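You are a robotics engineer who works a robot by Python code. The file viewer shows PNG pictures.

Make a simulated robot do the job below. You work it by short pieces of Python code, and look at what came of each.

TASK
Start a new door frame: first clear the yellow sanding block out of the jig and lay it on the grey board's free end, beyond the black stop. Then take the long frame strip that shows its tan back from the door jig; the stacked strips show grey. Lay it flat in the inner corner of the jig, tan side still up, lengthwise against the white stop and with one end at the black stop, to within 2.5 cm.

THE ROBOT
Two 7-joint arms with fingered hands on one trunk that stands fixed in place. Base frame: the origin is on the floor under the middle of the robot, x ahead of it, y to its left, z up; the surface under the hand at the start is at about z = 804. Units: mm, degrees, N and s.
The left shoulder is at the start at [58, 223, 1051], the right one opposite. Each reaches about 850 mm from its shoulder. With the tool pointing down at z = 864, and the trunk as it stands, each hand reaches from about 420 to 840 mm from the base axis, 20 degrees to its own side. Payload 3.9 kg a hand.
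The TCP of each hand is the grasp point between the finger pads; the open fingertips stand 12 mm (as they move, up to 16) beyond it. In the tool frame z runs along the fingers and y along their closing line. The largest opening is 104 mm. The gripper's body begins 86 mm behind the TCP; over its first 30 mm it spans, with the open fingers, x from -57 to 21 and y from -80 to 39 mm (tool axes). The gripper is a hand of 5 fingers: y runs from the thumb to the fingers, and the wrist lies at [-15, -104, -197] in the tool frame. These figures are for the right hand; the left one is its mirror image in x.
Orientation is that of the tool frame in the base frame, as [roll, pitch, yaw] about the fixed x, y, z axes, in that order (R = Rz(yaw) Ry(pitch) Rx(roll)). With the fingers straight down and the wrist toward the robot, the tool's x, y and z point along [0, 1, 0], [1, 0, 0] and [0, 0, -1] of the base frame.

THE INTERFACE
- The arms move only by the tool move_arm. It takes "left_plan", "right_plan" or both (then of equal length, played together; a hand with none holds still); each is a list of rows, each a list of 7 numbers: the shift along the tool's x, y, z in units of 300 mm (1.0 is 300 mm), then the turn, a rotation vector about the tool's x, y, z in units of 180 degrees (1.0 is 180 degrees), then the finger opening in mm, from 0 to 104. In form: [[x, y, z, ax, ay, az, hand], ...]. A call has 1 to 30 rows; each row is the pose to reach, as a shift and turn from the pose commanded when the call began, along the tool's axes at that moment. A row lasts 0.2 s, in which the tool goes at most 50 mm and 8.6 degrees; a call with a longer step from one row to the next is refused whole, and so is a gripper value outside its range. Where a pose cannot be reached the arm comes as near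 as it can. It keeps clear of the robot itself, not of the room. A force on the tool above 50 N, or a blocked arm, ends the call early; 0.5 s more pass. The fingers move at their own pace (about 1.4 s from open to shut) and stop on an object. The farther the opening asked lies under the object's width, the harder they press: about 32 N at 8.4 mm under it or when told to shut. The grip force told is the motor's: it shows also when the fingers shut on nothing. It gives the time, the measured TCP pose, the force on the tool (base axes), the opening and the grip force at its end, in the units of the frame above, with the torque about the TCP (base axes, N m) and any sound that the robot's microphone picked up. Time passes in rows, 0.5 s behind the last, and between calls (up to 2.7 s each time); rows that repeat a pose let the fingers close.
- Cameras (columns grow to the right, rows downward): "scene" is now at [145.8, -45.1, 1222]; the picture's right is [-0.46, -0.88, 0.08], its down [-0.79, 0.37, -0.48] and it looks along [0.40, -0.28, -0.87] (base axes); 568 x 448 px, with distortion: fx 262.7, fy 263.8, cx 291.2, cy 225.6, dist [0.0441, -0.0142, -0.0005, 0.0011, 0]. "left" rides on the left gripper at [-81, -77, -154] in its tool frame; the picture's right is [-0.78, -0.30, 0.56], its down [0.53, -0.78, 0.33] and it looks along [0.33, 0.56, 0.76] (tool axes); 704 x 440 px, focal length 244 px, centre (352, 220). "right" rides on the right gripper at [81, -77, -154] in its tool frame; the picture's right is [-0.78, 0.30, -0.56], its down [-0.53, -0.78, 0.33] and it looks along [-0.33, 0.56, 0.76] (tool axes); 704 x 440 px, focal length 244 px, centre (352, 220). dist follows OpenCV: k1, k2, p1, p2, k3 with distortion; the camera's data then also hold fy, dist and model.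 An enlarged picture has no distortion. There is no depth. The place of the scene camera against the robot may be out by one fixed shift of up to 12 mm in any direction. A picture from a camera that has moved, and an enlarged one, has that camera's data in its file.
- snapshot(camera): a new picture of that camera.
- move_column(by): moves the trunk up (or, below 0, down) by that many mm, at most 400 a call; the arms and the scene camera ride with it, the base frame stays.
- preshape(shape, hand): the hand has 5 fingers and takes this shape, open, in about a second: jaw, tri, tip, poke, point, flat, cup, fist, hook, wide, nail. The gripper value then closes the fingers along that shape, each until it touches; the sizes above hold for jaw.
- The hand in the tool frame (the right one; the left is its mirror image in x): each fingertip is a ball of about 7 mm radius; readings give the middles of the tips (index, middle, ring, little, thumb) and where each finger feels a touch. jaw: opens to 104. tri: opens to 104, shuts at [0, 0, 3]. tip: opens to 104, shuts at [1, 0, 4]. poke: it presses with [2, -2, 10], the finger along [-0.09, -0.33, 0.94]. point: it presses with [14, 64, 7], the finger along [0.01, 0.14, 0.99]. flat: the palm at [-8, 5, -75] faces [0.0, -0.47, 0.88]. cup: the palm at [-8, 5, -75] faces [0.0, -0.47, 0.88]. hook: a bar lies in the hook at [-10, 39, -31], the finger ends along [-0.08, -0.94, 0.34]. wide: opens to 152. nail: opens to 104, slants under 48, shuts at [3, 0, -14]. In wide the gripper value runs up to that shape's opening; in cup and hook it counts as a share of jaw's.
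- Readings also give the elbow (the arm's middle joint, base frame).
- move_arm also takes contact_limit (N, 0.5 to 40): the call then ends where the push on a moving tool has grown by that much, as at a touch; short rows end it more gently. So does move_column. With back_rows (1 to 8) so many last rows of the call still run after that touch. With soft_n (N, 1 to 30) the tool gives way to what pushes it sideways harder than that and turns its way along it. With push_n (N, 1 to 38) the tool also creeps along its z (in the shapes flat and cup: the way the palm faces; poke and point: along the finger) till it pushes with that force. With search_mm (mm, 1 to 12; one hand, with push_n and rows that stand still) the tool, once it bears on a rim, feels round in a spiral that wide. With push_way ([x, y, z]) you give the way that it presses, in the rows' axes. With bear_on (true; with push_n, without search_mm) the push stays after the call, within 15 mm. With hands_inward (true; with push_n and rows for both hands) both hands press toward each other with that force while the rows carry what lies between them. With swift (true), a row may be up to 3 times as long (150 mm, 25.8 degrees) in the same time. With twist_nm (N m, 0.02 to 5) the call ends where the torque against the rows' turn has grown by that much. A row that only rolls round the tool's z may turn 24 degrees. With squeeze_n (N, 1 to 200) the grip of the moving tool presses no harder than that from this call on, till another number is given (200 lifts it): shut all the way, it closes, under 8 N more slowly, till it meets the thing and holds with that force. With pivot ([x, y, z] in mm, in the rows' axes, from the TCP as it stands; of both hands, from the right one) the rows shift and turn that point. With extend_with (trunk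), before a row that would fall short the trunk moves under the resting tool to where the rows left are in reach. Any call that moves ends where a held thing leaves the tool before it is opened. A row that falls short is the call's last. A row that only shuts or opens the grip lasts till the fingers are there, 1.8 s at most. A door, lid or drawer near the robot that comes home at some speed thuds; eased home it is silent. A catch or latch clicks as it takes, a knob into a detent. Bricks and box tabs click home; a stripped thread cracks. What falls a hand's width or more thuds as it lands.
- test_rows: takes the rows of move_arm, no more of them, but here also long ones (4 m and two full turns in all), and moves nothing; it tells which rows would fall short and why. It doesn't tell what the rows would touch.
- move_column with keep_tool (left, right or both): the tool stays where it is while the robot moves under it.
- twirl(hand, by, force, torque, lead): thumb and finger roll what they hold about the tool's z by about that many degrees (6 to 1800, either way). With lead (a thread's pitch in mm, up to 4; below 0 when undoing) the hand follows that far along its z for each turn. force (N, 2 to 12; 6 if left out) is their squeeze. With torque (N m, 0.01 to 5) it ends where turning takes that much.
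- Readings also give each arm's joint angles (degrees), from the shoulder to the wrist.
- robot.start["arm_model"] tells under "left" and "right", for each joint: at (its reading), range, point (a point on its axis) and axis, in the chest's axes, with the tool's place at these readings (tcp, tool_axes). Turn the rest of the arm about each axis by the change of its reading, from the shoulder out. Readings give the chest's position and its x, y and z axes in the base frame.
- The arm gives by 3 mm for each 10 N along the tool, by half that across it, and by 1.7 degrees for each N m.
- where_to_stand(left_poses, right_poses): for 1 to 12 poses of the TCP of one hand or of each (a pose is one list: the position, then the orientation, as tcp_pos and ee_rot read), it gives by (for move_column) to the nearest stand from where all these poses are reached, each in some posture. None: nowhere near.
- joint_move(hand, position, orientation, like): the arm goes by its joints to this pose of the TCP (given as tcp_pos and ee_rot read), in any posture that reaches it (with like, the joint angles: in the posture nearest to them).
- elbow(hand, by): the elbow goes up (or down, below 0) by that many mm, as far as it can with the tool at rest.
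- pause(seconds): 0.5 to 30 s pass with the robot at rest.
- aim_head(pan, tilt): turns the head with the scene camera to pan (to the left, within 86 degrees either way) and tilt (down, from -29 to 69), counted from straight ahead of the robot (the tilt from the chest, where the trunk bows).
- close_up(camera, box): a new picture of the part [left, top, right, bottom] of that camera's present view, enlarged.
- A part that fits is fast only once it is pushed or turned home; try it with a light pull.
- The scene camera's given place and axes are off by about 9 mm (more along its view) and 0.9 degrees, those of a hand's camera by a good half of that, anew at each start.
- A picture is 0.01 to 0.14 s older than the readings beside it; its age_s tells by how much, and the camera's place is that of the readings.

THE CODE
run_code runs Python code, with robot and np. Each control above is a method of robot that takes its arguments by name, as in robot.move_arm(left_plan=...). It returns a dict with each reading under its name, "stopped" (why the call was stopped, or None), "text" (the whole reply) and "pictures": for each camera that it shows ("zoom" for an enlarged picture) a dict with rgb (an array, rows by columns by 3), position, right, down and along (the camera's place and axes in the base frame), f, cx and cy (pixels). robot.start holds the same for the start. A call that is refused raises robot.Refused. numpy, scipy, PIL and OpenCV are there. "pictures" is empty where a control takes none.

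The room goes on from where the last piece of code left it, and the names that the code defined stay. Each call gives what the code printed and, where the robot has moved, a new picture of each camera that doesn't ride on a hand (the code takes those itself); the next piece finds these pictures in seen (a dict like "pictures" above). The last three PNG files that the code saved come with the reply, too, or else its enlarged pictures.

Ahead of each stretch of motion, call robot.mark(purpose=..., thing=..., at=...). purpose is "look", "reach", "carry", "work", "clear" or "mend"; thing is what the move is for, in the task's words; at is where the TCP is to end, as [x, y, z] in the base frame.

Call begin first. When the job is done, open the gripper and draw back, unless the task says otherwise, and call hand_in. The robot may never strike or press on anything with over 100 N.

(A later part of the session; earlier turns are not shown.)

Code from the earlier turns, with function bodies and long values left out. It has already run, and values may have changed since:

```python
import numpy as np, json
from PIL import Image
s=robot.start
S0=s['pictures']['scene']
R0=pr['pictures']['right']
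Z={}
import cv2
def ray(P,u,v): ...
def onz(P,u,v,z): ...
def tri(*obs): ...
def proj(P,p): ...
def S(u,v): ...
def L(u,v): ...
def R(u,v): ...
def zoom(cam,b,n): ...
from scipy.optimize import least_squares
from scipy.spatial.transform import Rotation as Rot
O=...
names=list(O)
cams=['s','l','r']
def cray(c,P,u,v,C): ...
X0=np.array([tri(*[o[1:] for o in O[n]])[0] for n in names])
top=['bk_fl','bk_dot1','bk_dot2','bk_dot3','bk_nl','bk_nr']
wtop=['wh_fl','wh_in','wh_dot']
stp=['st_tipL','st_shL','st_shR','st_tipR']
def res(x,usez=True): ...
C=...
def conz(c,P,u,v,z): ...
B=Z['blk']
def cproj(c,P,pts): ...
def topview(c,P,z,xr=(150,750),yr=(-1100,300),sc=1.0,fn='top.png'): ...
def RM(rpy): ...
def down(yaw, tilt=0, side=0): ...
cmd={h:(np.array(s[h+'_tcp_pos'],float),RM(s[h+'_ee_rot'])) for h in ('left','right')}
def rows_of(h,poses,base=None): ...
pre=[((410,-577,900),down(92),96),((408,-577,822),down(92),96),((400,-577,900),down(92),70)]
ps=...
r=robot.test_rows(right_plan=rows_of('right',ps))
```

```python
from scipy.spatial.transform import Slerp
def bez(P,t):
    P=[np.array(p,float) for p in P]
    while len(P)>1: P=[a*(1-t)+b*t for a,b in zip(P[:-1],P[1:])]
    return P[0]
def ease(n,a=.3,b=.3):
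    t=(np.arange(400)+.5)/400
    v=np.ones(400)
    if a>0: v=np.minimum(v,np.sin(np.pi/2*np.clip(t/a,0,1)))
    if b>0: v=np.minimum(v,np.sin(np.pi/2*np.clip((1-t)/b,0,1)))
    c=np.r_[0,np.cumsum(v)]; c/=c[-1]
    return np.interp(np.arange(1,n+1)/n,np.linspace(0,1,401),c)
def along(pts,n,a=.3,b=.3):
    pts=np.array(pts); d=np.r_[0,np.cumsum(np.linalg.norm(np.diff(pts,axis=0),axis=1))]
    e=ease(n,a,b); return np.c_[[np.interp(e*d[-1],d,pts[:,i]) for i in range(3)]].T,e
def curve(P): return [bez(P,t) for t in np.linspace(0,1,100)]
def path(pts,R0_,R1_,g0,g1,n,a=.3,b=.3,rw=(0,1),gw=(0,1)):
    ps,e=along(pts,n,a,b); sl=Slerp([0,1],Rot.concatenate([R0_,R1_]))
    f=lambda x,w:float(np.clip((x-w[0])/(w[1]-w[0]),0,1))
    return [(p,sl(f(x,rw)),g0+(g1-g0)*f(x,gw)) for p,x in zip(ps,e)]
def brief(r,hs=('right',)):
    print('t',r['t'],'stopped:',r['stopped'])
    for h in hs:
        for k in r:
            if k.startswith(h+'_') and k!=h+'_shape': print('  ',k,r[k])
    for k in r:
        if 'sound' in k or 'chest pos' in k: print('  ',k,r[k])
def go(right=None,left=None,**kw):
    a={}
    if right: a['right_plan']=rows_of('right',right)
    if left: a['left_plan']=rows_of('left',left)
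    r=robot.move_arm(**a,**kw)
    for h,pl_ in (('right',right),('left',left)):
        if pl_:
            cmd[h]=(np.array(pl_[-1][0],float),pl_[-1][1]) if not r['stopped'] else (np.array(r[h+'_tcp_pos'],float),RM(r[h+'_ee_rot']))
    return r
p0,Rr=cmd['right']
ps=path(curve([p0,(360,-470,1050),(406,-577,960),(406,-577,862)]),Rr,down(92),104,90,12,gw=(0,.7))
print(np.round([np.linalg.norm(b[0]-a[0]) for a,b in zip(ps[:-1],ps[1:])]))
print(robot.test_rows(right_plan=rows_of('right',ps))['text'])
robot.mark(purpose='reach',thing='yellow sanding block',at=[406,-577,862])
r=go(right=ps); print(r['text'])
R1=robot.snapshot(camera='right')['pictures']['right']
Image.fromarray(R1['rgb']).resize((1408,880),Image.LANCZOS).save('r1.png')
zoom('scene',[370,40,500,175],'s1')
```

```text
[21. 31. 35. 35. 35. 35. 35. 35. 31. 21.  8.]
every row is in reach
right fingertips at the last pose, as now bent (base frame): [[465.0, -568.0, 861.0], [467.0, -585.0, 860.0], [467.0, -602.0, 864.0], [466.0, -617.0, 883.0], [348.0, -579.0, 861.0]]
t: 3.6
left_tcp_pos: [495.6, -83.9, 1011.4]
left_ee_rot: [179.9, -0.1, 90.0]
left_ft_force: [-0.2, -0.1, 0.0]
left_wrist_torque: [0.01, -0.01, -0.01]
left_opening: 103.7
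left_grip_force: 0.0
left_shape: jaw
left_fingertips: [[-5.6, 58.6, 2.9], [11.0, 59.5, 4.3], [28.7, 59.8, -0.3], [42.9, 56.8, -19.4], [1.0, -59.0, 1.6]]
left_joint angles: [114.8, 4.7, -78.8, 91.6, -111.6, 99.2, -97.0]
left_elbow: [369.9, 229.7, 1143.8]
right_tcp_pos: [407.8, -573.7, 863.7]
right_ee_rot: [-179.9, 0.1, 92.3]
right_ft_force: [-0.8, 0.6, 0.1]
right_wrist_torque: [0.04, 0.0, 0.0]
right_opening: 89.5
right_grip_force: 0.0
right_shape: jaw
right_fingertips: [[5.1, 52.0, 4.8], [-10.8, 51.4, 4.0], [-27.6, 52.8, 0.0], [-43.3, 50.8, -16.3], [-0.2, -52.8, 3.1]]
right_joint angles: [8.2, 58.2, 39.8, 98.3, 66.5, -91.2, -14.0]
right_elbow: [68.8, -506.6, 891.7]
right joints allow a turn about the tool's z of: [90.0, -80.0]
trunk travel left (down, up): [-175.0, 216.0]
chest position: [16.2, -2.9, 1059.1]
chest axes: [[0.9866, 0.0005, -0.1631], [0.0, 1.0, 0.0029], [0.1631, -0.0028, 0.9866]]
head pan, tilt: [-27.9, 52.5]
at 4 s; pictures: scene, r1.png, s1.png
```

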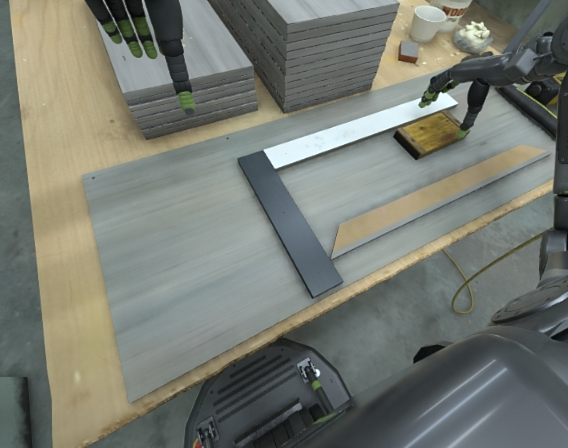

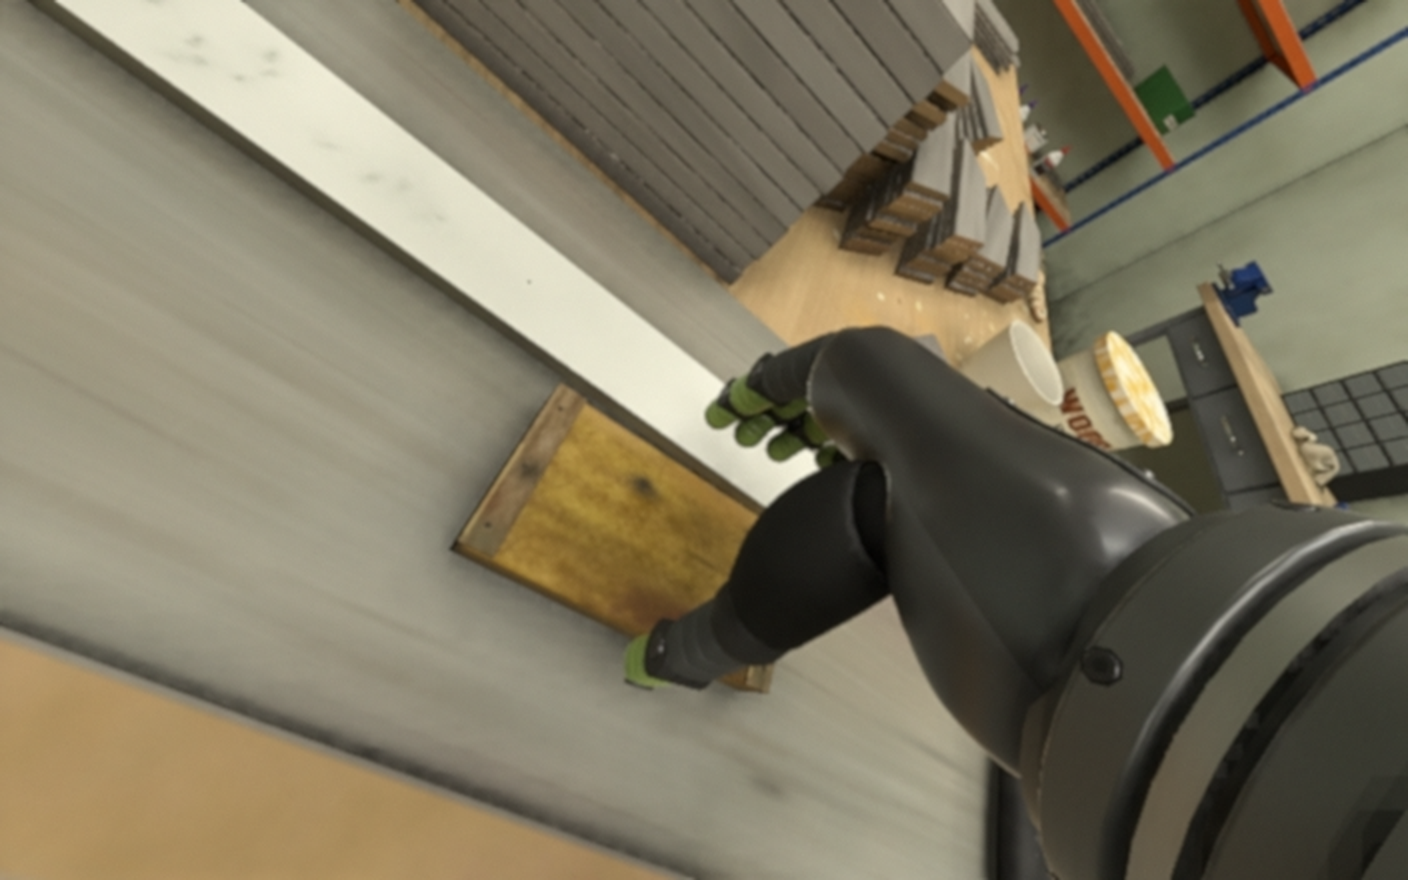

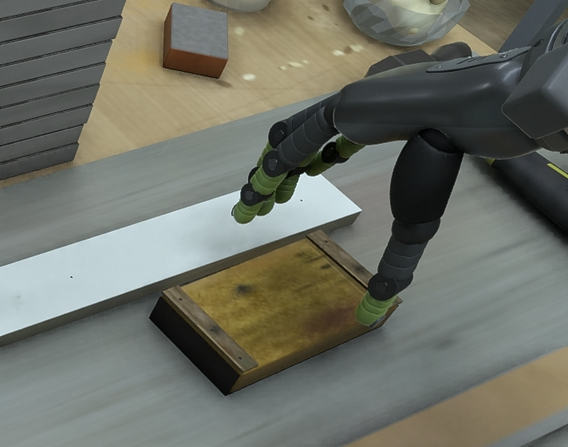

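```python
def tcp_from_cam(P):
    Mt=np.array([[-0.78,0.30,-0.56],[-0.53,-0.78,0.33],[-0.33,0.56,0.76]])
    return P['position']
print(R1['position'], np.array(r['right_tcp_pos'])+RM(r['right_ee_rot']).apply([81,-77,-154]))
print(R0['position'], np.array(s['right_tcp_pos'])+RM(s['right_ee_rot']).apply([81,-77,-154]))
t_=robot.test_rows(right_plan=[[0,0,0,0,0,0,90]]); print(t_['text'])
zoom('right',[215,170,425,300],'r1a')
zoom('right',[280,280,400,355],'r1b')
zoom('right',[335,165,435,240],'r1c')
```

```text
[ 327.  -496.5 1017.7] [ 327.86924651 -495.57593594 1017.69254937]
[ 255.4 -295.4 1247.5] [ 256.76889785 -295.56913808 1247.17529257]
every row is in reach
right fingertips at the last pose, as now bent (base frame): [[459.0, -569.0, 860.0], [460.0, -586.0, 860.0], [461.0, -602.0, 864.0], [460.0, -618.0, 880.0], [354.0, -578.0, 860.0]]
at 4 s; pictures: scene, r1a.png, r1b.png, r1c.png
```

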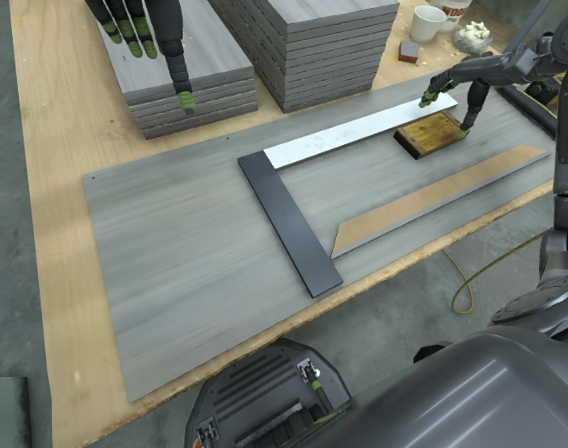

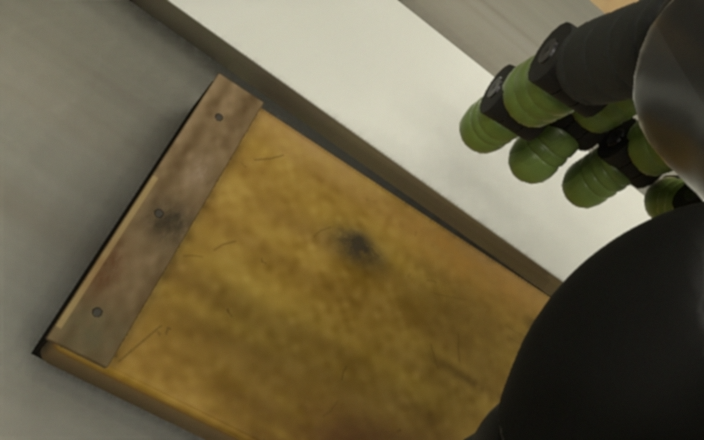

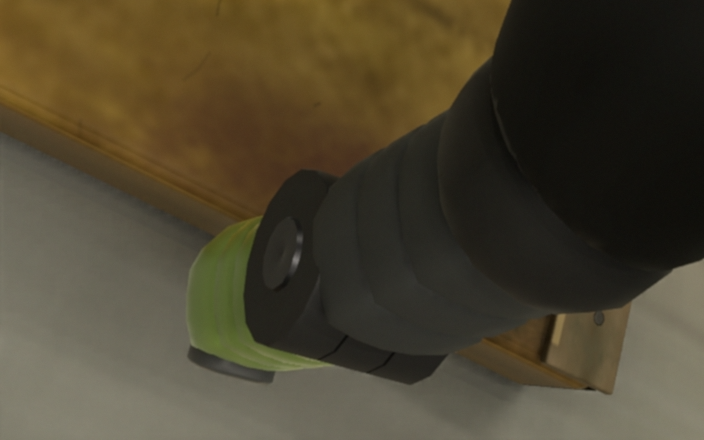

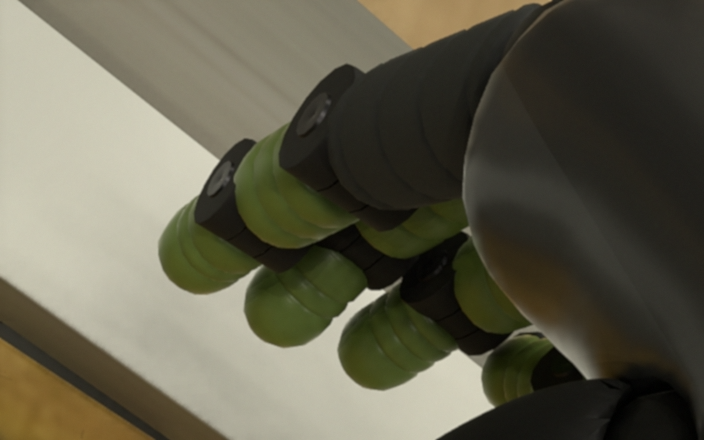

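```python
def tips(r,h='right'): return np.array(r[h+'_tcp_pos'])+RM(r[h+'_ee_rot']).apply(np.array(r[h+'_fingertips']))
T1=tips(r); print(T1.round(1))
print('proj r1c',cproj('r',Z['r1c'],T1).round(0)); print('proj s1',cproj('s',Z['s1'],T1).round(0))
print('f',Z['r1c']['f'],Z['s1']['f'], 'ball px', 7*Z['r1c']['f']/((T1[0]-Z['r1c']['position'])@Z['r1c']['along']))
A=Z['r1a']
for n,(u,v,z) in dict(FLt=(220,73,826),NLt=(48,341,826),cl_far=(263,103,826),cl_near=(110,367,826),far1=(400,198,824),far2=(550,297,824),wtop1=(168,0,816.5),wtop2=(562,281,816.5),wbot1=(130,0,804),wbot2=(400,190,804),NLb=(32,353,804)).items():
    print(n,conz('r',A,u,v,z))
print('NRt',conz('r',Z['r1b'],612,393,826))
print('stop near top',conz('r',R1,(55.5)/2-.5,0,816.5))
```

```text
[[ 459.5 -566.5  858.8]
 [ 459.6 -582.4  859.6]
 [ 461.7 -599.2  863.7]
 [ 460.3 -614.9  880. ]
 [ 355.  -576.   860.7]]
proj r1c [[209. 253.]
 [289. 309.]
 [386. 350.]
 [530. 380.]
 [  3. 970.]]
proj s1 [[243. 212.]
 [262. 205.]
 [282. 191.]
 [314. 164.]
 [369. 310.]]
f 1431.7 890.7 ball px 45.93613287946185
FLt [ 446.4 -502.9  826. ]
NLt [ 367.  -505.8  826. ]
cl_far [ 446.4 -516.4  826. ]
cl_near [ 368.3 -519.5  826. ]
far1 [ 447.9 -564.   824. ]
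far2 [ 449.7 -623.3  824. ]
wtop1 [ 462.3 -480.8  816.5]
wtop2 [ 462.6 -630.9  816.5]
wbot1 [ 463.3 -472.   804. ]
wbot2 [ 463.2 -569.8  804. ]
NLb [ 368.  -505.3  804. ]
NRt [ 372.6 -655.5  826. ]
stop near top [ 461.8 -295.2  816.5]
at 4 s; pictures: none, as the robot has not moved
```

```python
cmd['right']=(np.array([407.6,-574.5,864.0]),cmd['right'][1])
Rg=down(92)
ps=[((407.6,-575,856),Rg,86),((407.6,-576,846),Rg,86),((407.6,-576.5,837),Rg,86),((407.3,-577,830.5),Rg,86),((405.2,-577,825.5),Rg,86),((403.7,-577,821.5),Rg,86),((403.2,-577,820),Rg,86)]
robot.mark(purpose='reach',thing='yellow sanding block',at=[403,-577,820])
r=go(right=ps,contact_limit=12); brief(r); print(tips(r).round(1))
if not r['stopped'] and r['right_tcp_pos'][2]<823:
    r=go(right=[(cmd['right'][0],Rg,66)]*2,squeeze_n=22); print(r['text']); print(tips(r).round(1))
zoom('scene',[370,60,500,175],'s2')
zoom('right',[200,150,460,380],'r2')
```

```text
t 5.9 stopped: None
   right_tcp_pos [403.0, -577.0, 820.2]
   right_ee_rot [180.0, 0.1, 92.3]
   right_ft_force [1.0, 0.5, 1.1]
   right_wrist_torque [-0.01, -0.02, -0.02]
   right_opening 87.8
   right_grip_force 0.0
   right_fingertips [[5.8, 49.7, 3.7], [-11.1, 51.4, 3.3], [-27.0, 50.1, -0.4], [-43.3, 50.8, -16.3], [0.1, -50.7, 2.9]]
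   right_touch [[4.7, 44.8, 1.2], [-10.4, 48.8, 3.6], None, None, None]
   right_joint angles [5.0, 53.6, 40.3, 97.8, 63.9, -87.4, -17.6]
   right_elbow [56.7, -496.0, 867.1]
   chest position [16.3, -2.8, 1059.1]
[[ 452.4 -569.2  816.5]
 [ 454.8 -586.   816.9]
 [ 454.1 -602.   820.6]
 [ 455.5 -618.2  836.6]
 [ 352.3 -578.9  817.3]]
t: 7.2
left_tcp_pos: [495.7, -84.0, 1011.4]
left_ee_rot: [179.9, -0.1, 90.0]
left_ft_force: [0.1, -1.5, -0.6]
left_mean force: [-0.15, -0.06, -0.24]
left_wrist_torque: [0.04, 0.0, -0.04]
left_opening: 103.7
left_grip_force: 0.2
left_shape: jaw
left_fingertips: [[-5.6, 58.6, 2.9], [11.0, 59.5, 4.3], [28.7, 59.8, -0.3], [42.9, 56.8, -19.4], [1.0, -59.0, 1.6]]
left_joint angles: [114.8, 4.7, -78.8, 91.6, -111.6, 99.2, -97.0]
left_elbow: [369.9, 229.7, 1143.8]
right_tcp_pos: [402.9, -577.3, 820.6]
right_ee_rot: [-179.8, 0.0, 92.3]
right_ft_force: [-0.6, -1.6, 0.5]
right_mean force: [-0.11, 0.01, 0.13]
right_wrist_torque: [-0.01, 0.02, 0.04]
right_opening: 79.0
right_grip_force: 22.1
right_shape: jaw
right_fingertips: [[6.1, 44.6, 4.3], [-10.4, 44.2, 4.6], [-28.0, 44.6, -0.4], [-42.3, 41.2, -12.4], [0.9, -44.3, 4.8]]
right_touch: [[6.1, 41.5, 4.2], [-11.5, 39.7, 3.4], [-26.9, 39.7, 0.0], -, [0.8, -38.5, 4.1]]
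right_joint angles: [5.0, 53.7, 40.3, 97.8, 63.9, -87.5, -17.7]
right_elbow: [58.8, -496.2, 870.2]
right joints allow a turn about the tool's z of: [100.0, -90.0]
trunk travel left (down, up): [-175.0, 216.0]
chest position: [16.3, -3.0, 1059.1]
chest axes: [[0.9866, 0.0005, -0.1632], [0.0, 1.0, 0.003], [0.1632, -0.003, 0.9866]]
head pan, tilt: [-27.9, 52.5]
[[ 447.2 -569.4  816.1]
 [ 447.5 -585.9  815.8]
 [ 448.6 -603.5  820.8]
 [ 445.8 -617.9  832.9]
 [ 358.6 -578.2  816. ]]
at 7 s; pictures: scene, s2.png, r2.png
```

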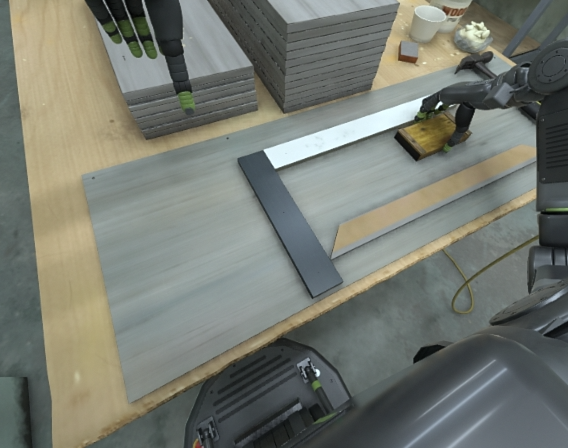

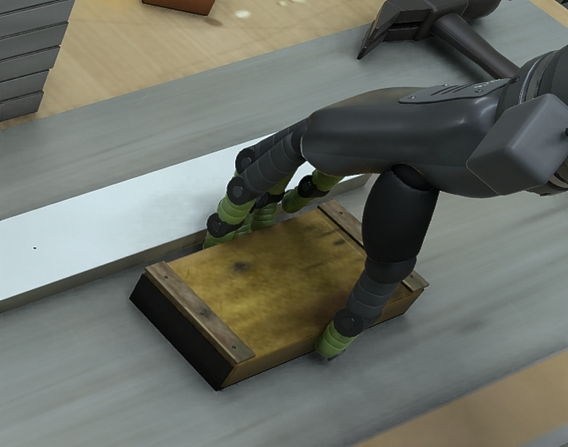

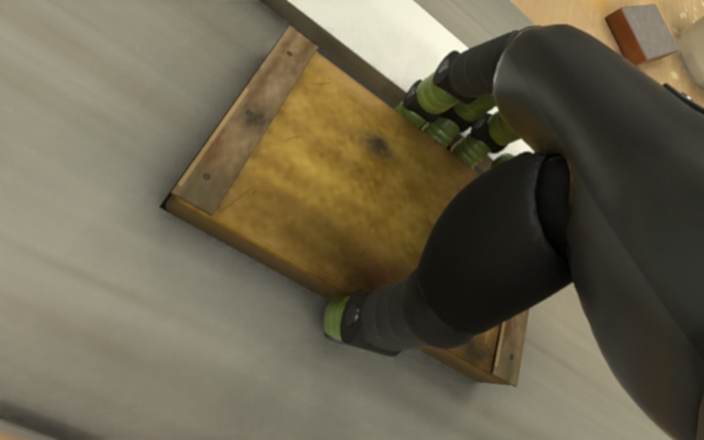

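```python
AM=s['arm_model']
def fk(h,q,ch):
    m=AM[h]; Rm=np.eye(3); t=np.zeros(3); pts=[];axs=[]
    for i in range(7):
        p=np.array(m['point'][i]);a=np.array(m['axis'][i])
        pts.append(Rm@p+t);axs.append(Rm@a)
        Ri=Rot.from_rotvec(a/np.linalg.norm(a)*np.radians(q[i]-m['at'][i])).as_matrix()
        t=Rm@(p-Ri@p)+t; Rm=Rm@Ri
    tcp=Rm@np.array(m['tcp'])+t; Rt=Rm@np.array(m['tool_axes']).T
    c,Ca=ch; Ca=np.array(Ca).T
    return Ca@tcp+c, Rot.from_matrix(Ca@Rt), np.array([Ca@p+c for p in pts]), np.array([Ca@a for a in axs])
ch=(np.array(r['chest position']),r['chest axes'])
p,Rt,pts,_=fk('right',r['right_joint angles'],ch); print(p.round(1),Rt.as_euler('xyz',degrees=True).round(1),pts.round(0))
def sim(h,q,poses,ch,W=None,verbose=True):
    q=np.array(q,float); out=[]
    W=np.ones(7) if W is None else np.array(W,float)
    for P_,R_,g in poses:
        for it in range(30):
            p,Rt,pts,axs=fk(h,q,ch)
            e=np.r_[(np.array(P_)-p)/300,(R_*Rt.inv()).as_rotvec()]
            if np.linalg.norm(e)<1e-4: break
            J=np.array([np.r_[np.cross(a,p-o)/300,a] for o,a in zip(pts,axs)]).T
            dq=W*(J.T@np.linalg.solve((J*W)@J.T+1e-5*np.eye(6),e))
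            q+=np.degrees(dq)*min(1,.05/np.abs(dq).max())
        out.append((q.copy(),pts[3]))
        if verbose: print(np.round(P_),q.round(0),pts[3].round(0))
    return out
ps0=path(curve([s['right_tcp_pos'],(360,-470,1050),(406,-577,960),(406,-577,862)]),Rr,down(92),104,90,12)+[((403,-577,820),down(92),1)]
o=sim('right',s['right_joint angles'],ps0,ch,verbose=False); print(o[-2],o[-1])
def carry(tgt,yaw,n=20):
    pts=curve([(403,-577,820),(403,-577,890),(440,-520,885),(450,-330,885)])+curve([(450,-330,885),(460,-140,885),(tgt[0],tgt[1],905),(tgt[0],tgt[1],832)])[1:]
    return path(pts,down(92),down(yaw),66,66,n,rw=(.08,.9))
for tgt,yaw in [((430,-30),115),((430,-30),92)]:
    print(tgt,yaw); sim('right',r['right_joint angles'],carry(tgt,yaw),ch)
```

```text
[ 403.8 -575.5  822.7] [-179.8    0.3   92.2] [[  57. -154. 1053.]
 [  57. -223. 1053.]
 [  52. -303.  995.]
 [  58. -495.  869.]
 [ 136. -538.  910.]
 [ 301. -594. 1020.]
 [ 334. -593.  976.]]
(array([ 10.1689592 ,  56.37797124,  40.39823454,  97.47116109,
        64.71384744, -92.75522454, -15.90927615]), array([  74.06891765, -503.26865342,  882.34017586])) (array([  6.92515497,  51.75927272,  40.86922893,  97.53918855,
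        62.13480775, -89.1456676 , -19.00568525]), array([  63.33039125, -488.68757071,  859.7652661 ]))
(430, -30) 115
[ 403. -577.  825.] [  5.  54.  41.  98.  64. -88. -18.] [  58. -495.  869.]
[ 404. -575.  840.] [  6.  55.  41.  98.  65. -89. -16.] [  61. -500.  876.]
[ 409. -564.  861.] [  8.  57.  39. 100.  66. -91. -13.] [  68. -506.  886.]
[ 419. -539.  875.] [ 10.  59.  36. 103.  67. -92.  -9.] [  76. -510.  894.]
[ 428. -504.  882.] [ 13.  60.  31. 107.  67. -92.  -4.] [  83. -511.  897.]
[ 436. -466.  884.] [ 16.  60.  25. 112.  67. -91.   2.] [  91. -512.  900.]
[ 441. -427.  885.] [ 19.  61.  19. 116.  67. -91.   7.] [ 102. -512.  903.]
[ 446. -388.  885.] [ 24.  60.  11. 120.  66. -91.  12.] [ 117. -510.  905.]
[ 449. -348.  885.] [ 31.  59.   3. 123.  64. -92.  17.] [ 136. -504.  903.]
[ 451. -309.  885.] [ 37.  56.  -5. 126.  61. -94.  22.] [ 161. -493.  898.]
[ 452. -270.  886.] [ 43.  51. -12. 128.  59. -98.  25.] [ 188. -477.  891.]
[ 452. -230.  886.] [  48.   46.  -18.  129.   56. -101.   29.] [ 216. -456.  885.]
[ 451. -191.  887.] [  52.   41.  -24.  130.   52. -104.   32.] [ 242. -432.  881.]
[ 448. -151.  887.] [  56.   35.  -30.  130.   49. -106.   35.] [ 266. -405.  877.]
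[ 444. -112.  886.] [  58.   30.  -35.  130.   46. -108.   38.] [ 286. -376.  875.]
[439. -77. 881.] [  60.   25.  -39.  129.   43. -109.   40.] [ 300. -349.  872.]
[434. -48. 870.] [  60.   21.  -44.  128.   39. -109.   42.] [ 305. -329.  866.]
[431. -33. 852.] [  58.   20.  -47.  128.   36. -107.   43.] [ 301. -321.  856.]
[430. -30. 837.] [  56.   20.  -48.  127.   34. -105.   43.] [ 294. -323.  849.]
[430. -30. 832.] [  56.   21.  -49.  127.   33. -104.   43.] [ 291. -325.  847.]
(430, -30) 92
[ 403. -577.  825.] [  5.  54.  41.  98.  64. -88. -18.] [  58. -495.  869.]
[ 404. -575.  840.] [  6.  55.  41.  98.  65. -89. -16.] [  61. -500.  876.]
[ 409. -564.  861.] [  8.  57.  39. 100.  66. -91. -13.] [  68. -506.  886.]
[ 419. -539.  875.] [ 10.  59.  36. 103.  66. -92.  -7.] [  75. -509.  893.]
[ 428. -504.  882.] [ 13.  59.  31. 108.  65. -92.  -0.] [  83. -511.  896.]
[ 436. -466.  884.] [ 15.  60.  25. 113.  64. -92.   7.] [  91. -511.  899.]
[ 441. -427.  885.] [ 20.  60.  18. 118.  63. -92.  14.] [ 103. -511.  902.]
[ 446. -388.  885.] [ 25.  60.  10. 122.  60. -93.  22.] [ 119. -510.  905.]
[ 449. -348.  885.] [ 32.  58.   1. 126.  57. -96.  28.] [ 142. -502.  902.]
[ 451. -309.  885.] [  39.   54.   -8.  129.   54. -100.   34.] [ 170. -488.  896.]
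[ 452. -270.  886.] [  46.   49.  -15.  131.   50. -104.   39.] [ 201. -468.  889.]
[ 452. -230.  886.] [  51.   43.  -22.  132.   46. -109.   44.] [ 231. -443.  883.]
[ 451. -191.  887.] [  55.   37.  -29.  132.   42. -114.   48.] [ 259. -414.  879.]
[ 448. -151.  887.] [  58.   31.  -35.  132.   38. -117.   52.] [ 284. -382.  877.]
[ 444. -112.  886.] [  61.   25.  -40.  131.   34. -120.   56.] [ 303. -349.  876.]
[439. -77. 881.] [  62.   19.  -45.  129.   31. -122.   59.] [ 315. -318.  874.]
[434. -48. 870.] [  62.   16.  -49.  127.   27. -122.   61.] [ 319. -296.  869.]
[431. -33. 852.] [  61.   14.  -53.  126.   24. -121.   63.] [ 314. -289.  861.]
[430. -30. 837.] [  59.   15.  -54.  126.   22. -119.   63.] [ 308. -292.  854.]
[430. -30. 832.] [  58.   15.  -55.  126.   22. -118.   63.] [ 306. -293.  851.]
at 7 s; pictures: none, as the robot has not moved
```

```python
def raise_elbow(h,q,ch,by):
    q=np.array(q,float); p0_,R0_,pts,_=fk(h,q,ch); z1=pts[3][2]+by
    for it in range(400):
        p,Rt,pts,axs=fk(h,q,ch)
        J=np.array([np.r_[np.cross(a,p-o)/300,a] for o,a in zip(pts,axs)]).T
        Je=np.array([np.cross(a,pts[3]-o)[2]/300 if i<3 else 0 for i,(o,a) in enumerate(zip(pts,axs))])
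        e=np.r_[(p0_-p)/300,(R0_*Rt.inv()).as_rotvec(),(z1-pts[3][2])/300]
        if np.linalg.norm(e)<1e-4: break
        dq=np.linalg.solve(np.vstack([J,Je]),e); q+=np.degrees(dq)*min(1,.03/np.abs(dq).max())
    return q
q0=r['right_joint angles']
for up,eb in [(0,80),(0,140),(80,0),(120,0),(160,0)]:
  for tgt,yaw in [((430,-35),120),((430,-40),135)]:
    c2=(ch[0]+[0,0,up],ch[1]); q=raise_elbow('right',q0,ch,eb) if eb else q0
    pts=curve([(403,-577,820+up),(403,-577,max(890,820+up)),(440,-520,max(885,810+up)),(450,-330,max(885,780+up))])+curve([(450,-330,max(885,780+up)),(460,-140,885),(tgt[0],tgt[1],905),(tgt[0],tgt[1],820)])[1:]
    o=sim('right',q,path(pts,down(92),down(yaw),66,66,20,rw=(.08,.9)),c2,verbose=False)
    Q=np.array([a for a,b in o]);E=np.array([b for a,b in o])
    print(up,eb,tgt,yaw,'q6min',Q[:,5].min().round(),'q4max',Q[:,3].max().round(),'end',Q[-1].round(),E[-1].round(),'minE z over bench',E[E[:,0]>120,2].min().round())
zoom('scene',[440,40,568,330],'arm')
```

```text
0 80 (430, -35) 120 q6min -73.0 q4max 130.0 end [-54. 153.  54. 127.  51. -48.  89.] [ 330. -359. 1175.] minE z over bench 1144.0
0 80 (430, -40) 135 q6min -73.0 q4max 127.0 end [-54. 148.  52. 125.  57. -36.  67.] [ 319. -382. 1170.] minE z over bench 1139.0
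0 140 (430, -35) 120 q6min -64.0 q4max 130.0 end [-66. 147.  67. 127.  52. -58.  79.] [ 334. -387. 1115.] minE z over bench 1080.0
0 140 (430, -40) 135 q6min -64.0 q4max 127.0 end [-66. 142.  66. 125.  59. -46.  57.] [ 321. -409. 1113.] minE z over bench 1091.0
80 0 (430, -35) 120 q6min -100.0 q4max 129.0 end [ 35.  19. -42. 123.  21. -92.  24.] [ 207. -315.  856.] minE z over bench 856.0
80 0 (430, -40) 135 q6min -96.0 q4max 126.0 end [ 36.  21. -38. 121.  33. -87.   8.] [ 207. -330.  861.] minE z over bench 861.0
120 0 (430, -35) 120 q6min -95.0 q4max 128.0 end [ 28.  17. -40. 120.  16. -86.  19.] [ 174. -307.  878.] minE z over bench 878.0
120 0 (430, -40) 135 q6min -91.0 q4max 125.0 end [ 30.  20. -37. 118.  29. -82.   3.] [ 179. -322.  885.] minE z over bench 885.0
160 0 (430, -35) 120 q6min -89.0 q4max 126.0 end [ 24.  16. -39. 115.  13. -79.  16.] [ 149. -302.  908.] minE z over bench 908.0
160 0 (430, -40) 135 q6min -87.0 q4max 123.0 end [ 25.  19. -36. 113.  27. -76.  -1.] [ 157. -318.  915.] minE z over bench 915.0
at 7 s; pictures: arm.png
```

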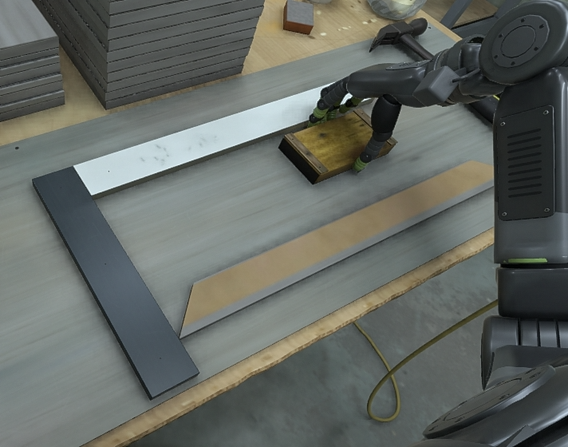

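```python
robot.mark(purpose='carry',thing='yellow sanding block',at=[425,-35,821])
r=robot.move_column(by=150); print(r['text'])
ch=(np.array(r['chest position']),r['chest axes'])
for h in ('left','right'): cmd[h]=(np.array(r[h+'_tcp_pos'],float),RM(r[h+'_ee_rot']))
zoom('right',[200,150,460,380],'r3')
```

```text
t: 9.6
left_tcp_pos: [495.7, -84.9, 1161.3]
left_ee_rot: [179.9, -0.3, 89.9]
left_ft_force: [0.0, -0.6, 0.1]
left_wrist_torque: [0.0, 0.02, 0.06]
left_opening: 103.7
left_grip_force: 0.0
left_shape: jaw
left_fingertips: [[-5.6, 58.6, 2.9], [11.0, 59.5, 4.3], [28.7, 59.8, -0.3], [42.9, 56.8, -19.4], [1.0, -59.0, 1.6]]
left_joint angles: [111.9, 4.4, -89.2, 83.5, -105.9, 87.8, -100.9]
left_elbow: [324.2, 226.8, 1328.6]
right_tcp_pos: [402.6, -578.5, 968.9]
right_ee_rot: [179.6, 0.3, 91.8]
right_ft_force: [1.1, 0.6, -1.8]
right_wrist_torque: [0.03, -0.02, -0.01]
right_opening: 79.6
right_grip_force: 22.6
right_shape: jaw
right_fingertips: [[6.1, 44.6, 4.3], [-10.4, 44.2, 4.6], [-28.0, 44.6, -0.4], [-42.3, 41.2, -12.4], [0.7, -44.2, 4.3]]
right_touch: [[5.9, 40.9, 3.9], [-10.7, 39.9, 3.3], [-27.8, 40.9, -0.6], -, [0.7, -39.7, 3.7]]
right_joint angles: [4.2, 55.9, 29.5, 91.6, 62.6, -82.3, -16.5]
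right_elbow: [42.3, -500.6, 1035.7]
trunk travel left (down, up): [-325.0, 66.0]
chest position: [-24.8, -4.3, 1210.3]
chest axes: [[0.9999, 0.0001, -0.0167], [0.0, 1.0, 0.0032], [0.0167, -0.0032, 0.9999]]
head pan, tilt: [-27.9, 52.5]
at 10 s; pictures: scene, r3.png
```

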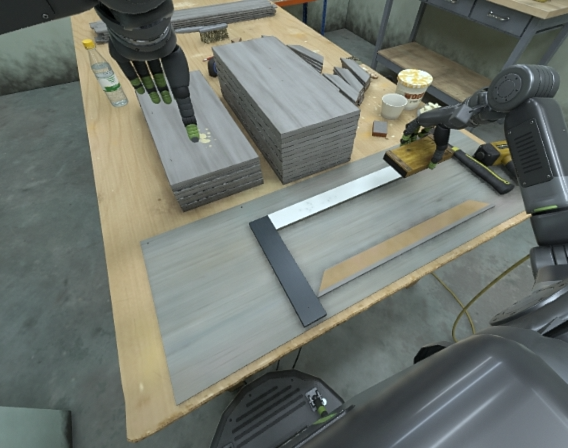

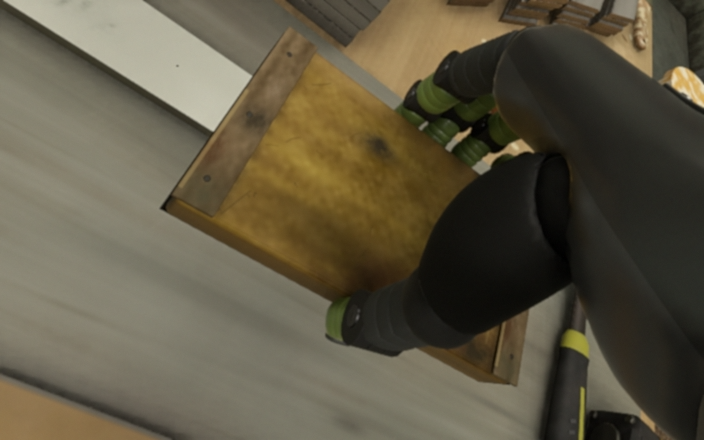

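```python
p0,Rr=cmd['right']
for tgt,yaw in [((400,-30),115),((380,-30),110),((400,-30),105),((420,-30),122)]:
    pts=curve([p0,(425,-330,965),(tgt[0],tgt[1],960),(tgt[0],tgt[1],834)])
    ps=path(pts,Rr,down(yaw),66,66,19,rw=(0,.85))
    o=sim('right',r['right_joint angles'],ps+[((*tgt,820),down(yaw),66)],ch,verbose=False)
    Q=np.array([a for a,b in o]);E=np.array([b for a,b in o])
    print(tgt,yaw,'q6min',Q[:,5].min().round(),'q4max',Q[:,3].max().round(),'end',Q[-1].round(),E[-1].round(),'minEz',E[:,2].min().round())
    print(robot.test_rows(right_plan=rows_of('right',ps+[((*tgt,820),down(yaw),66)]))['text'].split('\n')[0])
print(np.round([a[0] for a in ps]))
```

```text
(400, -30) 115 q6min -95.0 q4max 129.0 end [ 19.  17. -44. 114.  11. -80.  25.] [ 130. -307.  913.] minEz 913.0
every row is in reach
(380, -30) 110 q6min -98.0 q4max 132.0 end [ 17.  17. -46. 117.   5. -83.  32.] [ 118. -307.  909.] minEz 909.0
every row is in reach
(400, -30) 105 q6min -99.0 q4max 130.0 end [ 20.  15. -46. 114.   4. -84.  36.] [ 131. -298.  911.] minEz 911.0
every row is in reach
(420, -30) 122 q6min -92.0 q4max 126.0 end [ 22.  17. -42. 109.  18. -77.  16.] [ 143. -307.  919.] minEz 919.0
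every row is in reach
[[ 403. -573.  969.]
 [ 404. -557.  969.]
 [ 406. -531.  968.]
 [ 409. -498.  967.]
 [ 411. -460.  967.]
 [ 413. -420.  965.]
 [ 415. -380.  964.]
 [ 417. -340.  961.]
 [ 418. -299.  958.]
 [ 419. -259.  954.]
 [ 420. -219.  949.]
 [ 420. -180.  941.]
 [ 420. -140.  932.]
 [ 420. -103.  918.]
 [ 420.  -69.  900.]
 [ 420.  -45.  878.]
 [ 420.  -33.  855.]
 [ 420.  -30.  840.]
 [ 420.  -30.  834.]]
at 10 s; pictures: scene
```

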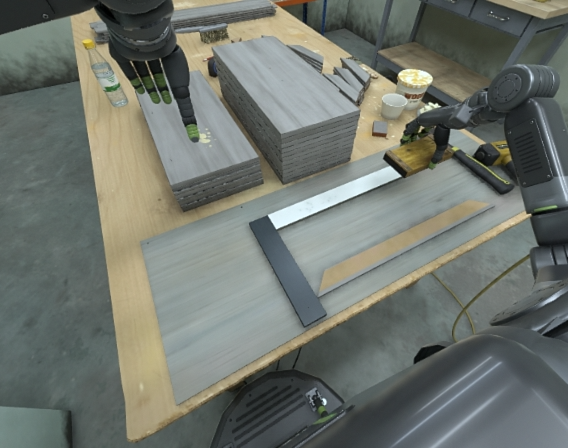

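```python
tgt=(400,-25); Rp=down(108)
pts=curve([p0,(425,-330,950),(tgt[0],tgt[1],945),(tgt[0],tgt[1],831)])
ps=path(pts,Rr,Rp,66,66,18,a=.25,b=.3,rw=(0,.85))
print(max(np.linalg.norm(b[0]-a[0]) for a,b in zip(ps[:-1],ps[1:])))
robot.mark(purpose='carry',thing='yellow sanding block',at=[400,-25,820])
r=go(right=ps); brief(r)
if not r['stopped'] and r['right_elbow'][2]>880:
    e=np.array(r['right_tcp_pos'])-cmd['right'][0]; print('err',e)
    r=go(right=[((*tgt,z),Rp,66) for z in (826,822.5,820,818,816.5)],contact_limit=3); brief(r)
zoom('right',[200,150,460,380],'r4')
zoom('scene',[130,190,330,380],'s4')
```

```text
41.59470230451963
t 13.7 stopped: None
   right_tcp_pos [398.1, -23.1, 834.5]
   right_ee_rot [180.0, -0.6, 108.3]
   right_ft_force [-0.8, -0.2, -1.9]
   right_wrist_torque [0.01, -0.01, -0.03]
   right_opening 79.5
   right_grip_force 22.0
   right_fingertips [[6.1, 44.6, 4.3], [-10.4, 44.2, 4.6], [-26.2, 44.7, -0.4], [-42.3, 41.2, -12.4], [0.7, -44.2, 4.3]]
   right_touch [[5.8, 40.7, 3.7], [-11.4, 39.8, 4.1], [-26.5, 39.6, 0.2], None, [0.3, -39.4, 4.0]]
   right_joint angles [20.5, 14.7, -44.9, 115.0, 6.5, -85.3, 32.1]
   right_elbow [135.4, -290.1, 912.6]
   chest position [-26.1, -0.8, 1210.8]
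err [-1.9  1.9  3.5]
t 15.3 stopped: None
   right_tcp_pos [396.1, -24.1, 821.4]
   right_ee_rot [-179.7, -0.3, 108.3]
   right_ft_force [-0.1, -0.2, 0.1]
   right_wrist_torque [0.02, -0.03, -0.03]
   right_opening 79.5
   right_grip_force 22.0
   right_fingertips [[6.1, 44.6, 4.3], [-10.4, 44.2, 4.6], [-26.2, 44.7, -0.4], [-42.3, 41.2, -12.4], [0.7, -44.2, 4.3]]
   right_touch [[6.3, 40.9, 3.8], [-9.8, 40.8, 3.9], [-27.2, 40.0, 0.0], None, [0.0, -39.2, 3.6]]
   right_joint angles [19.4, 15.0, -45.3, 113.6, 5.7, -83.2, 32.1]
   right_elbow [128.9, -294.6, 912.8]
   chest position [-26.3, -0.7, 1210.8]
at 15 s; pictures: scene, r4.png, s4.png
```

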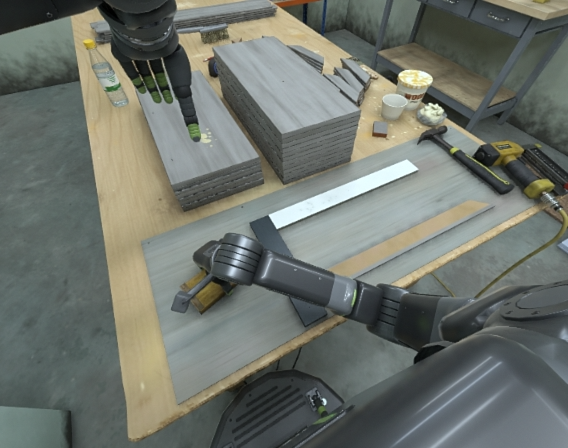

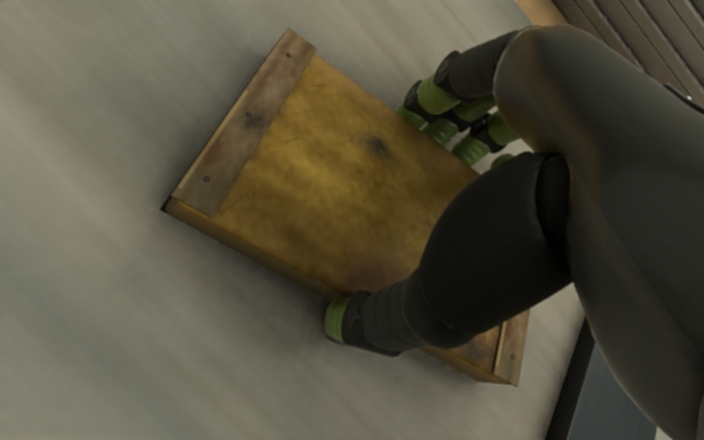

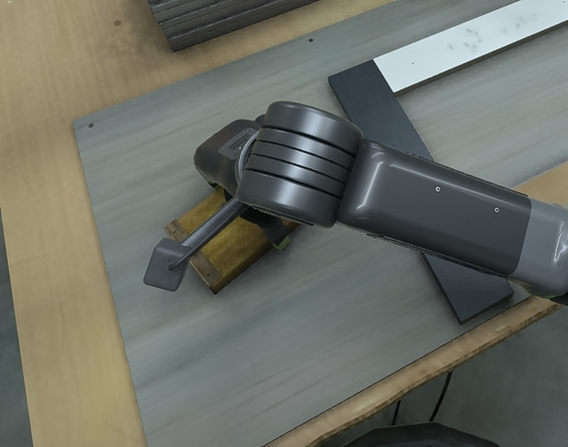

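```python
print('strip tip bottom check',conz('s',Z['sr'],453,180,813.3),conz('s',Z['sr'],437,193,804),conz('s',Z['sr'],437,193,806))
pc,Rc=cmd['right']
robot.mark(purpose='clear',thing='yellow sanding block',at=[398,-35,875])
ps=[(pc,Rc,100),(pc+[0,0,6],Rc,100),(pc+[0,0,22],Rc,100),(pc+[0,-3,44],Rc,100),(pc+[0,-10,56],Rc,100)]
r=go(right=ps); brief(r)
robot.mark(purpose='reach',thing='long frame strip',at=[275,-507,850])
r=robot.preshape(shape='tri',hand='right'); brief(r)
ch=(np.array(r['chest position']),r['chest axes'])
p0,Rr=cmd['right']
pts=curve([p0,(420,-230,900),(285,-500,925),(275,-507,848)])
ps=path(pts,Rr,down(90),104,68,17,a=.25,b=.3,rw=(0,.85),gw=(.2,.7))
print(max(np.linalg.norm(b[0]-a[0]) for a,b in zip(ps[:-1],ps[1:])))
o=sim('right',r['right_joint angles'],ps+[((275,-507,815),down(90),66),((275,-507,845),down(90),66),((418,-507,845),down(90),66),((418,-507,815),down(90),66),((436,-507,826),down(90,18),66)],ch)
print(robot.test_rows(right_plan=rows_of('right',ps+[((275,-507,815),down(90),66),((418,-507,815),down(90),66),((436,-507,826),down(90,18),66)]))['text'])
P=robot.snapshot(camera='right')['pictures']['right']; Image.fromarray(P['rgb']).resize((1408,880),Image.LANCZOS).save('r5.png')
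```

```text
strip tip bottom check [ 249.6 -802.   813.3] [ 249.9 -805.8  804. ] [ 249.4 -802.2  806. ]
t 18.4 stopped: None
   right_tcp_pos [396.5, -34.6, 875.7]
   right_ee_rot [-179.7, -0.3, 108.3]
   right_ft_force [-0.2, 0.2, -0.5]
   right_wrist_torque [-0.01, -0.02, 0.0]
   right_opening 98.2
   right_grip_force 0.1
   right_fingertips [[5.3, 52.1, 5.1], [-10.9, 57.2, 4.6], [-26.6, 58.5, 0.2], [-43.2, 56.4, -17.9], [-0.3, -57.4, 1.6]]
   right_joint angles [23.4, 14.5, -42.2, 119.9, 9.7, -93.0, 30.7]
   right_elbow [150.5, -290.7, 923.5]
   chest position [-26.2, -0.8, 1210.8]
t 19.3 stopped: None
   right_tcp_pos [396.4, -34.8, 875.6]
   right_ee_rot [-179.7, -0.3, 108.3]
   right_ft_force [0.0, -0.6, 0.3]
   right_wrist_torque [0.0, 0.04, -0.03]
   right_opening 99.0
   right_grip_force 0.0
   right_fingertips [[8.7, 58.5, 3.3], [-8.6, 59.2, 4.1], [-26.5, -5.9, -50.8], [-37.4, -8.7, -56.5], [0.3, -59.3, 2.1]]
   right_joint angles [23.3, 14.6, -42.2, 120.0, 9.7, -93.0, 30.7]
   right_elbow [150.5, -290.7, 923.5]
   chest position [-26.2, -0.8, 1210.8]
37.76189852580367
[401. -42. 873.] [ 23.  16. -41. 120.  10. -92.  31.] [ 147. -298.  920.]
[402. -61. 876.] [ 22.  18. -39. 122.  12. -92.  30.] [ 142. -311.  922.]
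[402. -91. 880.] [ 21.  22. -36. 124.  14. -92.  30.] [ 134. -333.  926.]
[ 399. -127.  884.] [ 19.  26. -31. 127.  18. -91.  29.] [ 121. -359.  932.]
[ 395. -164.  889.] [ 16.  32. -26. 129.  22. -89.  28.] [ 103. -385.  941.]
[ 388. -201.  892.] [ 12.  37. -20. 131.  26. -87.  28.] [  83. -412.  953.]
[ 380. -238.  895.] [  7.  42. -14. 132.  31. -84.  27.] [  59. -436.  967.]
[ 370. -274.  897.] [  1.  47.  -6. 132.  35. -81.  26.] [  33. -458.  985.]
[ 359. -310.  899.] [ -7.  50.   3. 132.  40. -76.  25.] [   4. -475. 1003.]
[ 347. -346.  899.] [-16.  52.  13. 131.  44. -73.  21.] [ -25. -483. 1017.]
[ 334. -381.  899.] [-24.  52.  23. 130.  48. -70.  16.] [ -53. -483. 1025.]
[ 320. -416.  896.] [-30.  50.  31. 127.  52. -68.  10.] [ -77. -478. 1028.]
[ 305. -450.  890.] [-35.  47.  37. 124.  56. -66.   4.] [ -97. -471. 1029.]
[ 292. -478.  881.] [-38.  46.  41. 120.  60. -64.  -2.] [-111. -465. 1031.]
[ 281. -498.  867.] [-39.  44.  43. 117.  62. -62.  -8.] [-120. -460. 1031.]
[ 276. -506.  854.] [-40.  43.  42. 115.  63. -60. -11.] [-124. -456. 1028.]
[ 275. -507.  848.] [-40.  43.  42. 114.  62. -59. -11.] [-124. -455. 1027.]
[ 275 -507  815] [-38.  42.  37. 110.  61. -55. -14.] [-123. -448. 1017.]
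[ 275 -507  845] [-40.  43.  41. 114.  62. -59. -11.] [-124. -454. 1027.]
[ 418 -507  845] [ -6.  55.  11.  95.  58. -58.  -3.] [  12. -493. 1027.]
[ 418 -507  815] [ -5.  53.   9.  92.  56. -55.  -5.] [  13. -485. 1015.]
[ 436 -507  826] [-13.  46.  16.  94.  60. -36. -14.] [ -21. -463.  992.]
every row is in reach
right fingertips at the last pose, as now bent (base frame): [[492.0, -498.0, 842.0], [493.0, -516.0, 841.0], [413.0, -533.0, 873.0], [410.0, -544.0, 877.0], [380.0, -507.0, 807.0]]
at 19 s; pictures: scene, r5.png
```

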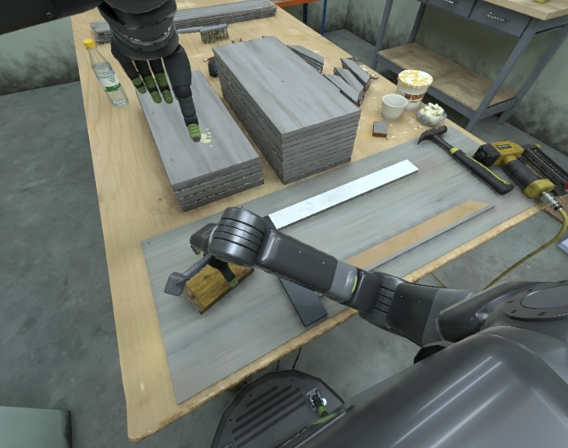

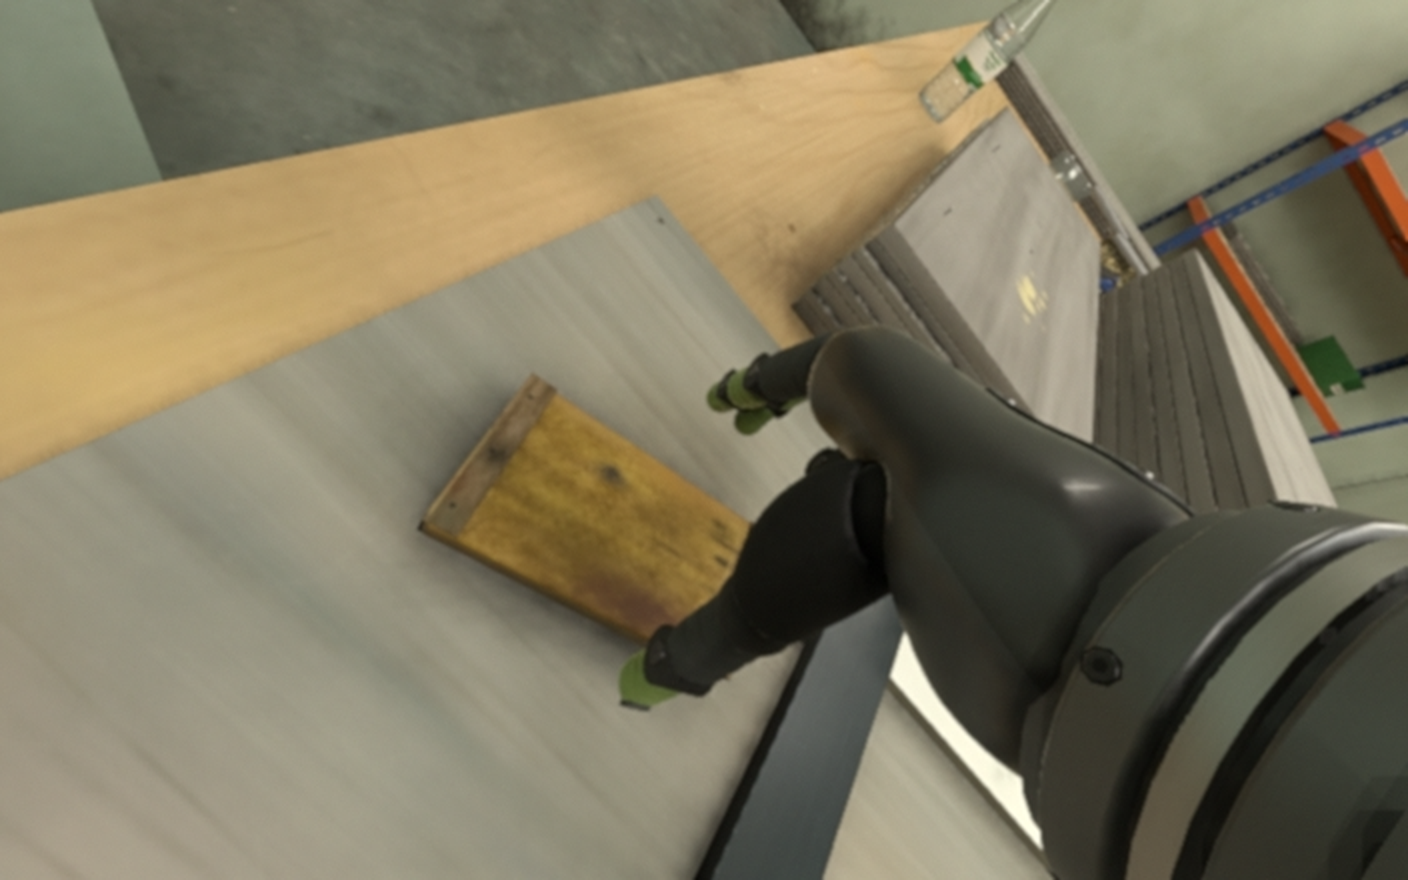

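```python
def sync(r,h='right'): cmd[h]=(np.array(r[h+'_tcp_pos'],float),RM(r[h+'_ee_rot']))
sync(r); p0,Rr=cmd['right']
pts=curve([p0,(415,-230,890),(285,-500,915),(275,-507,842)])
ps=path(pts,Rr,down(90),99,66,16,a=.22,b=.3,rw=(0,.85),gw=(.2,.7))
print(max(np.linalg.norm(b[0]-a[0]) for a,b in zip(ps[:-1],ps[1:])))
robot.mark(purpose='reach',thing='long frame strip',at=[275,-507,815])
r=go(right=ps); brief(r); print(tips(r).round(1))
R6=robot.snapshot(camera='right')['pictures']['right']; Image.fromarray(R6['rgb']).resize((1408,880),Image.LANCZOS).save('r6.png')
zoom('right',[230,170,430,350],'r6a')
zoom('scene',[370,170,490,280],'s6')
```

```text
39.32393659807133
t 23.6 stopped: None
   right_tcp_pos [275.5, -508.0, 840.7]
   right_ee_rot [179.9, -0.2, 89.8]
   right_ft_force [0.2, 0.5, -0.6]
   right_wrist_torque [-0.02, 0.0, 0.0]
   right_opening 64.7
   right_grip_force 0.0
   right_fingertips [[9.8, 40.1, 3.7], [-7.9, 38.8, 4.5], [-25.1, -7.3, -55.2], [-36.8, -7.9, -62.7], [0.3, -41.0, 2.9]]
   right_joint angles [-41.0, 44.4, 40.4, 113.9, 61.9, -56.7, -9.4]
   right_elbow [-121.0, -461.9, 1032.7]
   chest position [-27.0, -2.7, 1211.6]
[[ 315.6 -498.3  837.1]
 [ 314.3 -516.   836.2]
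 [ 268.  -533.3  895.8]
 [ 267.4 -545.   903.3]
 [ 234.5 -507.5  837.7]]
at 24 s; pictures: scene, r6.png, r6a.png, s6.png
```

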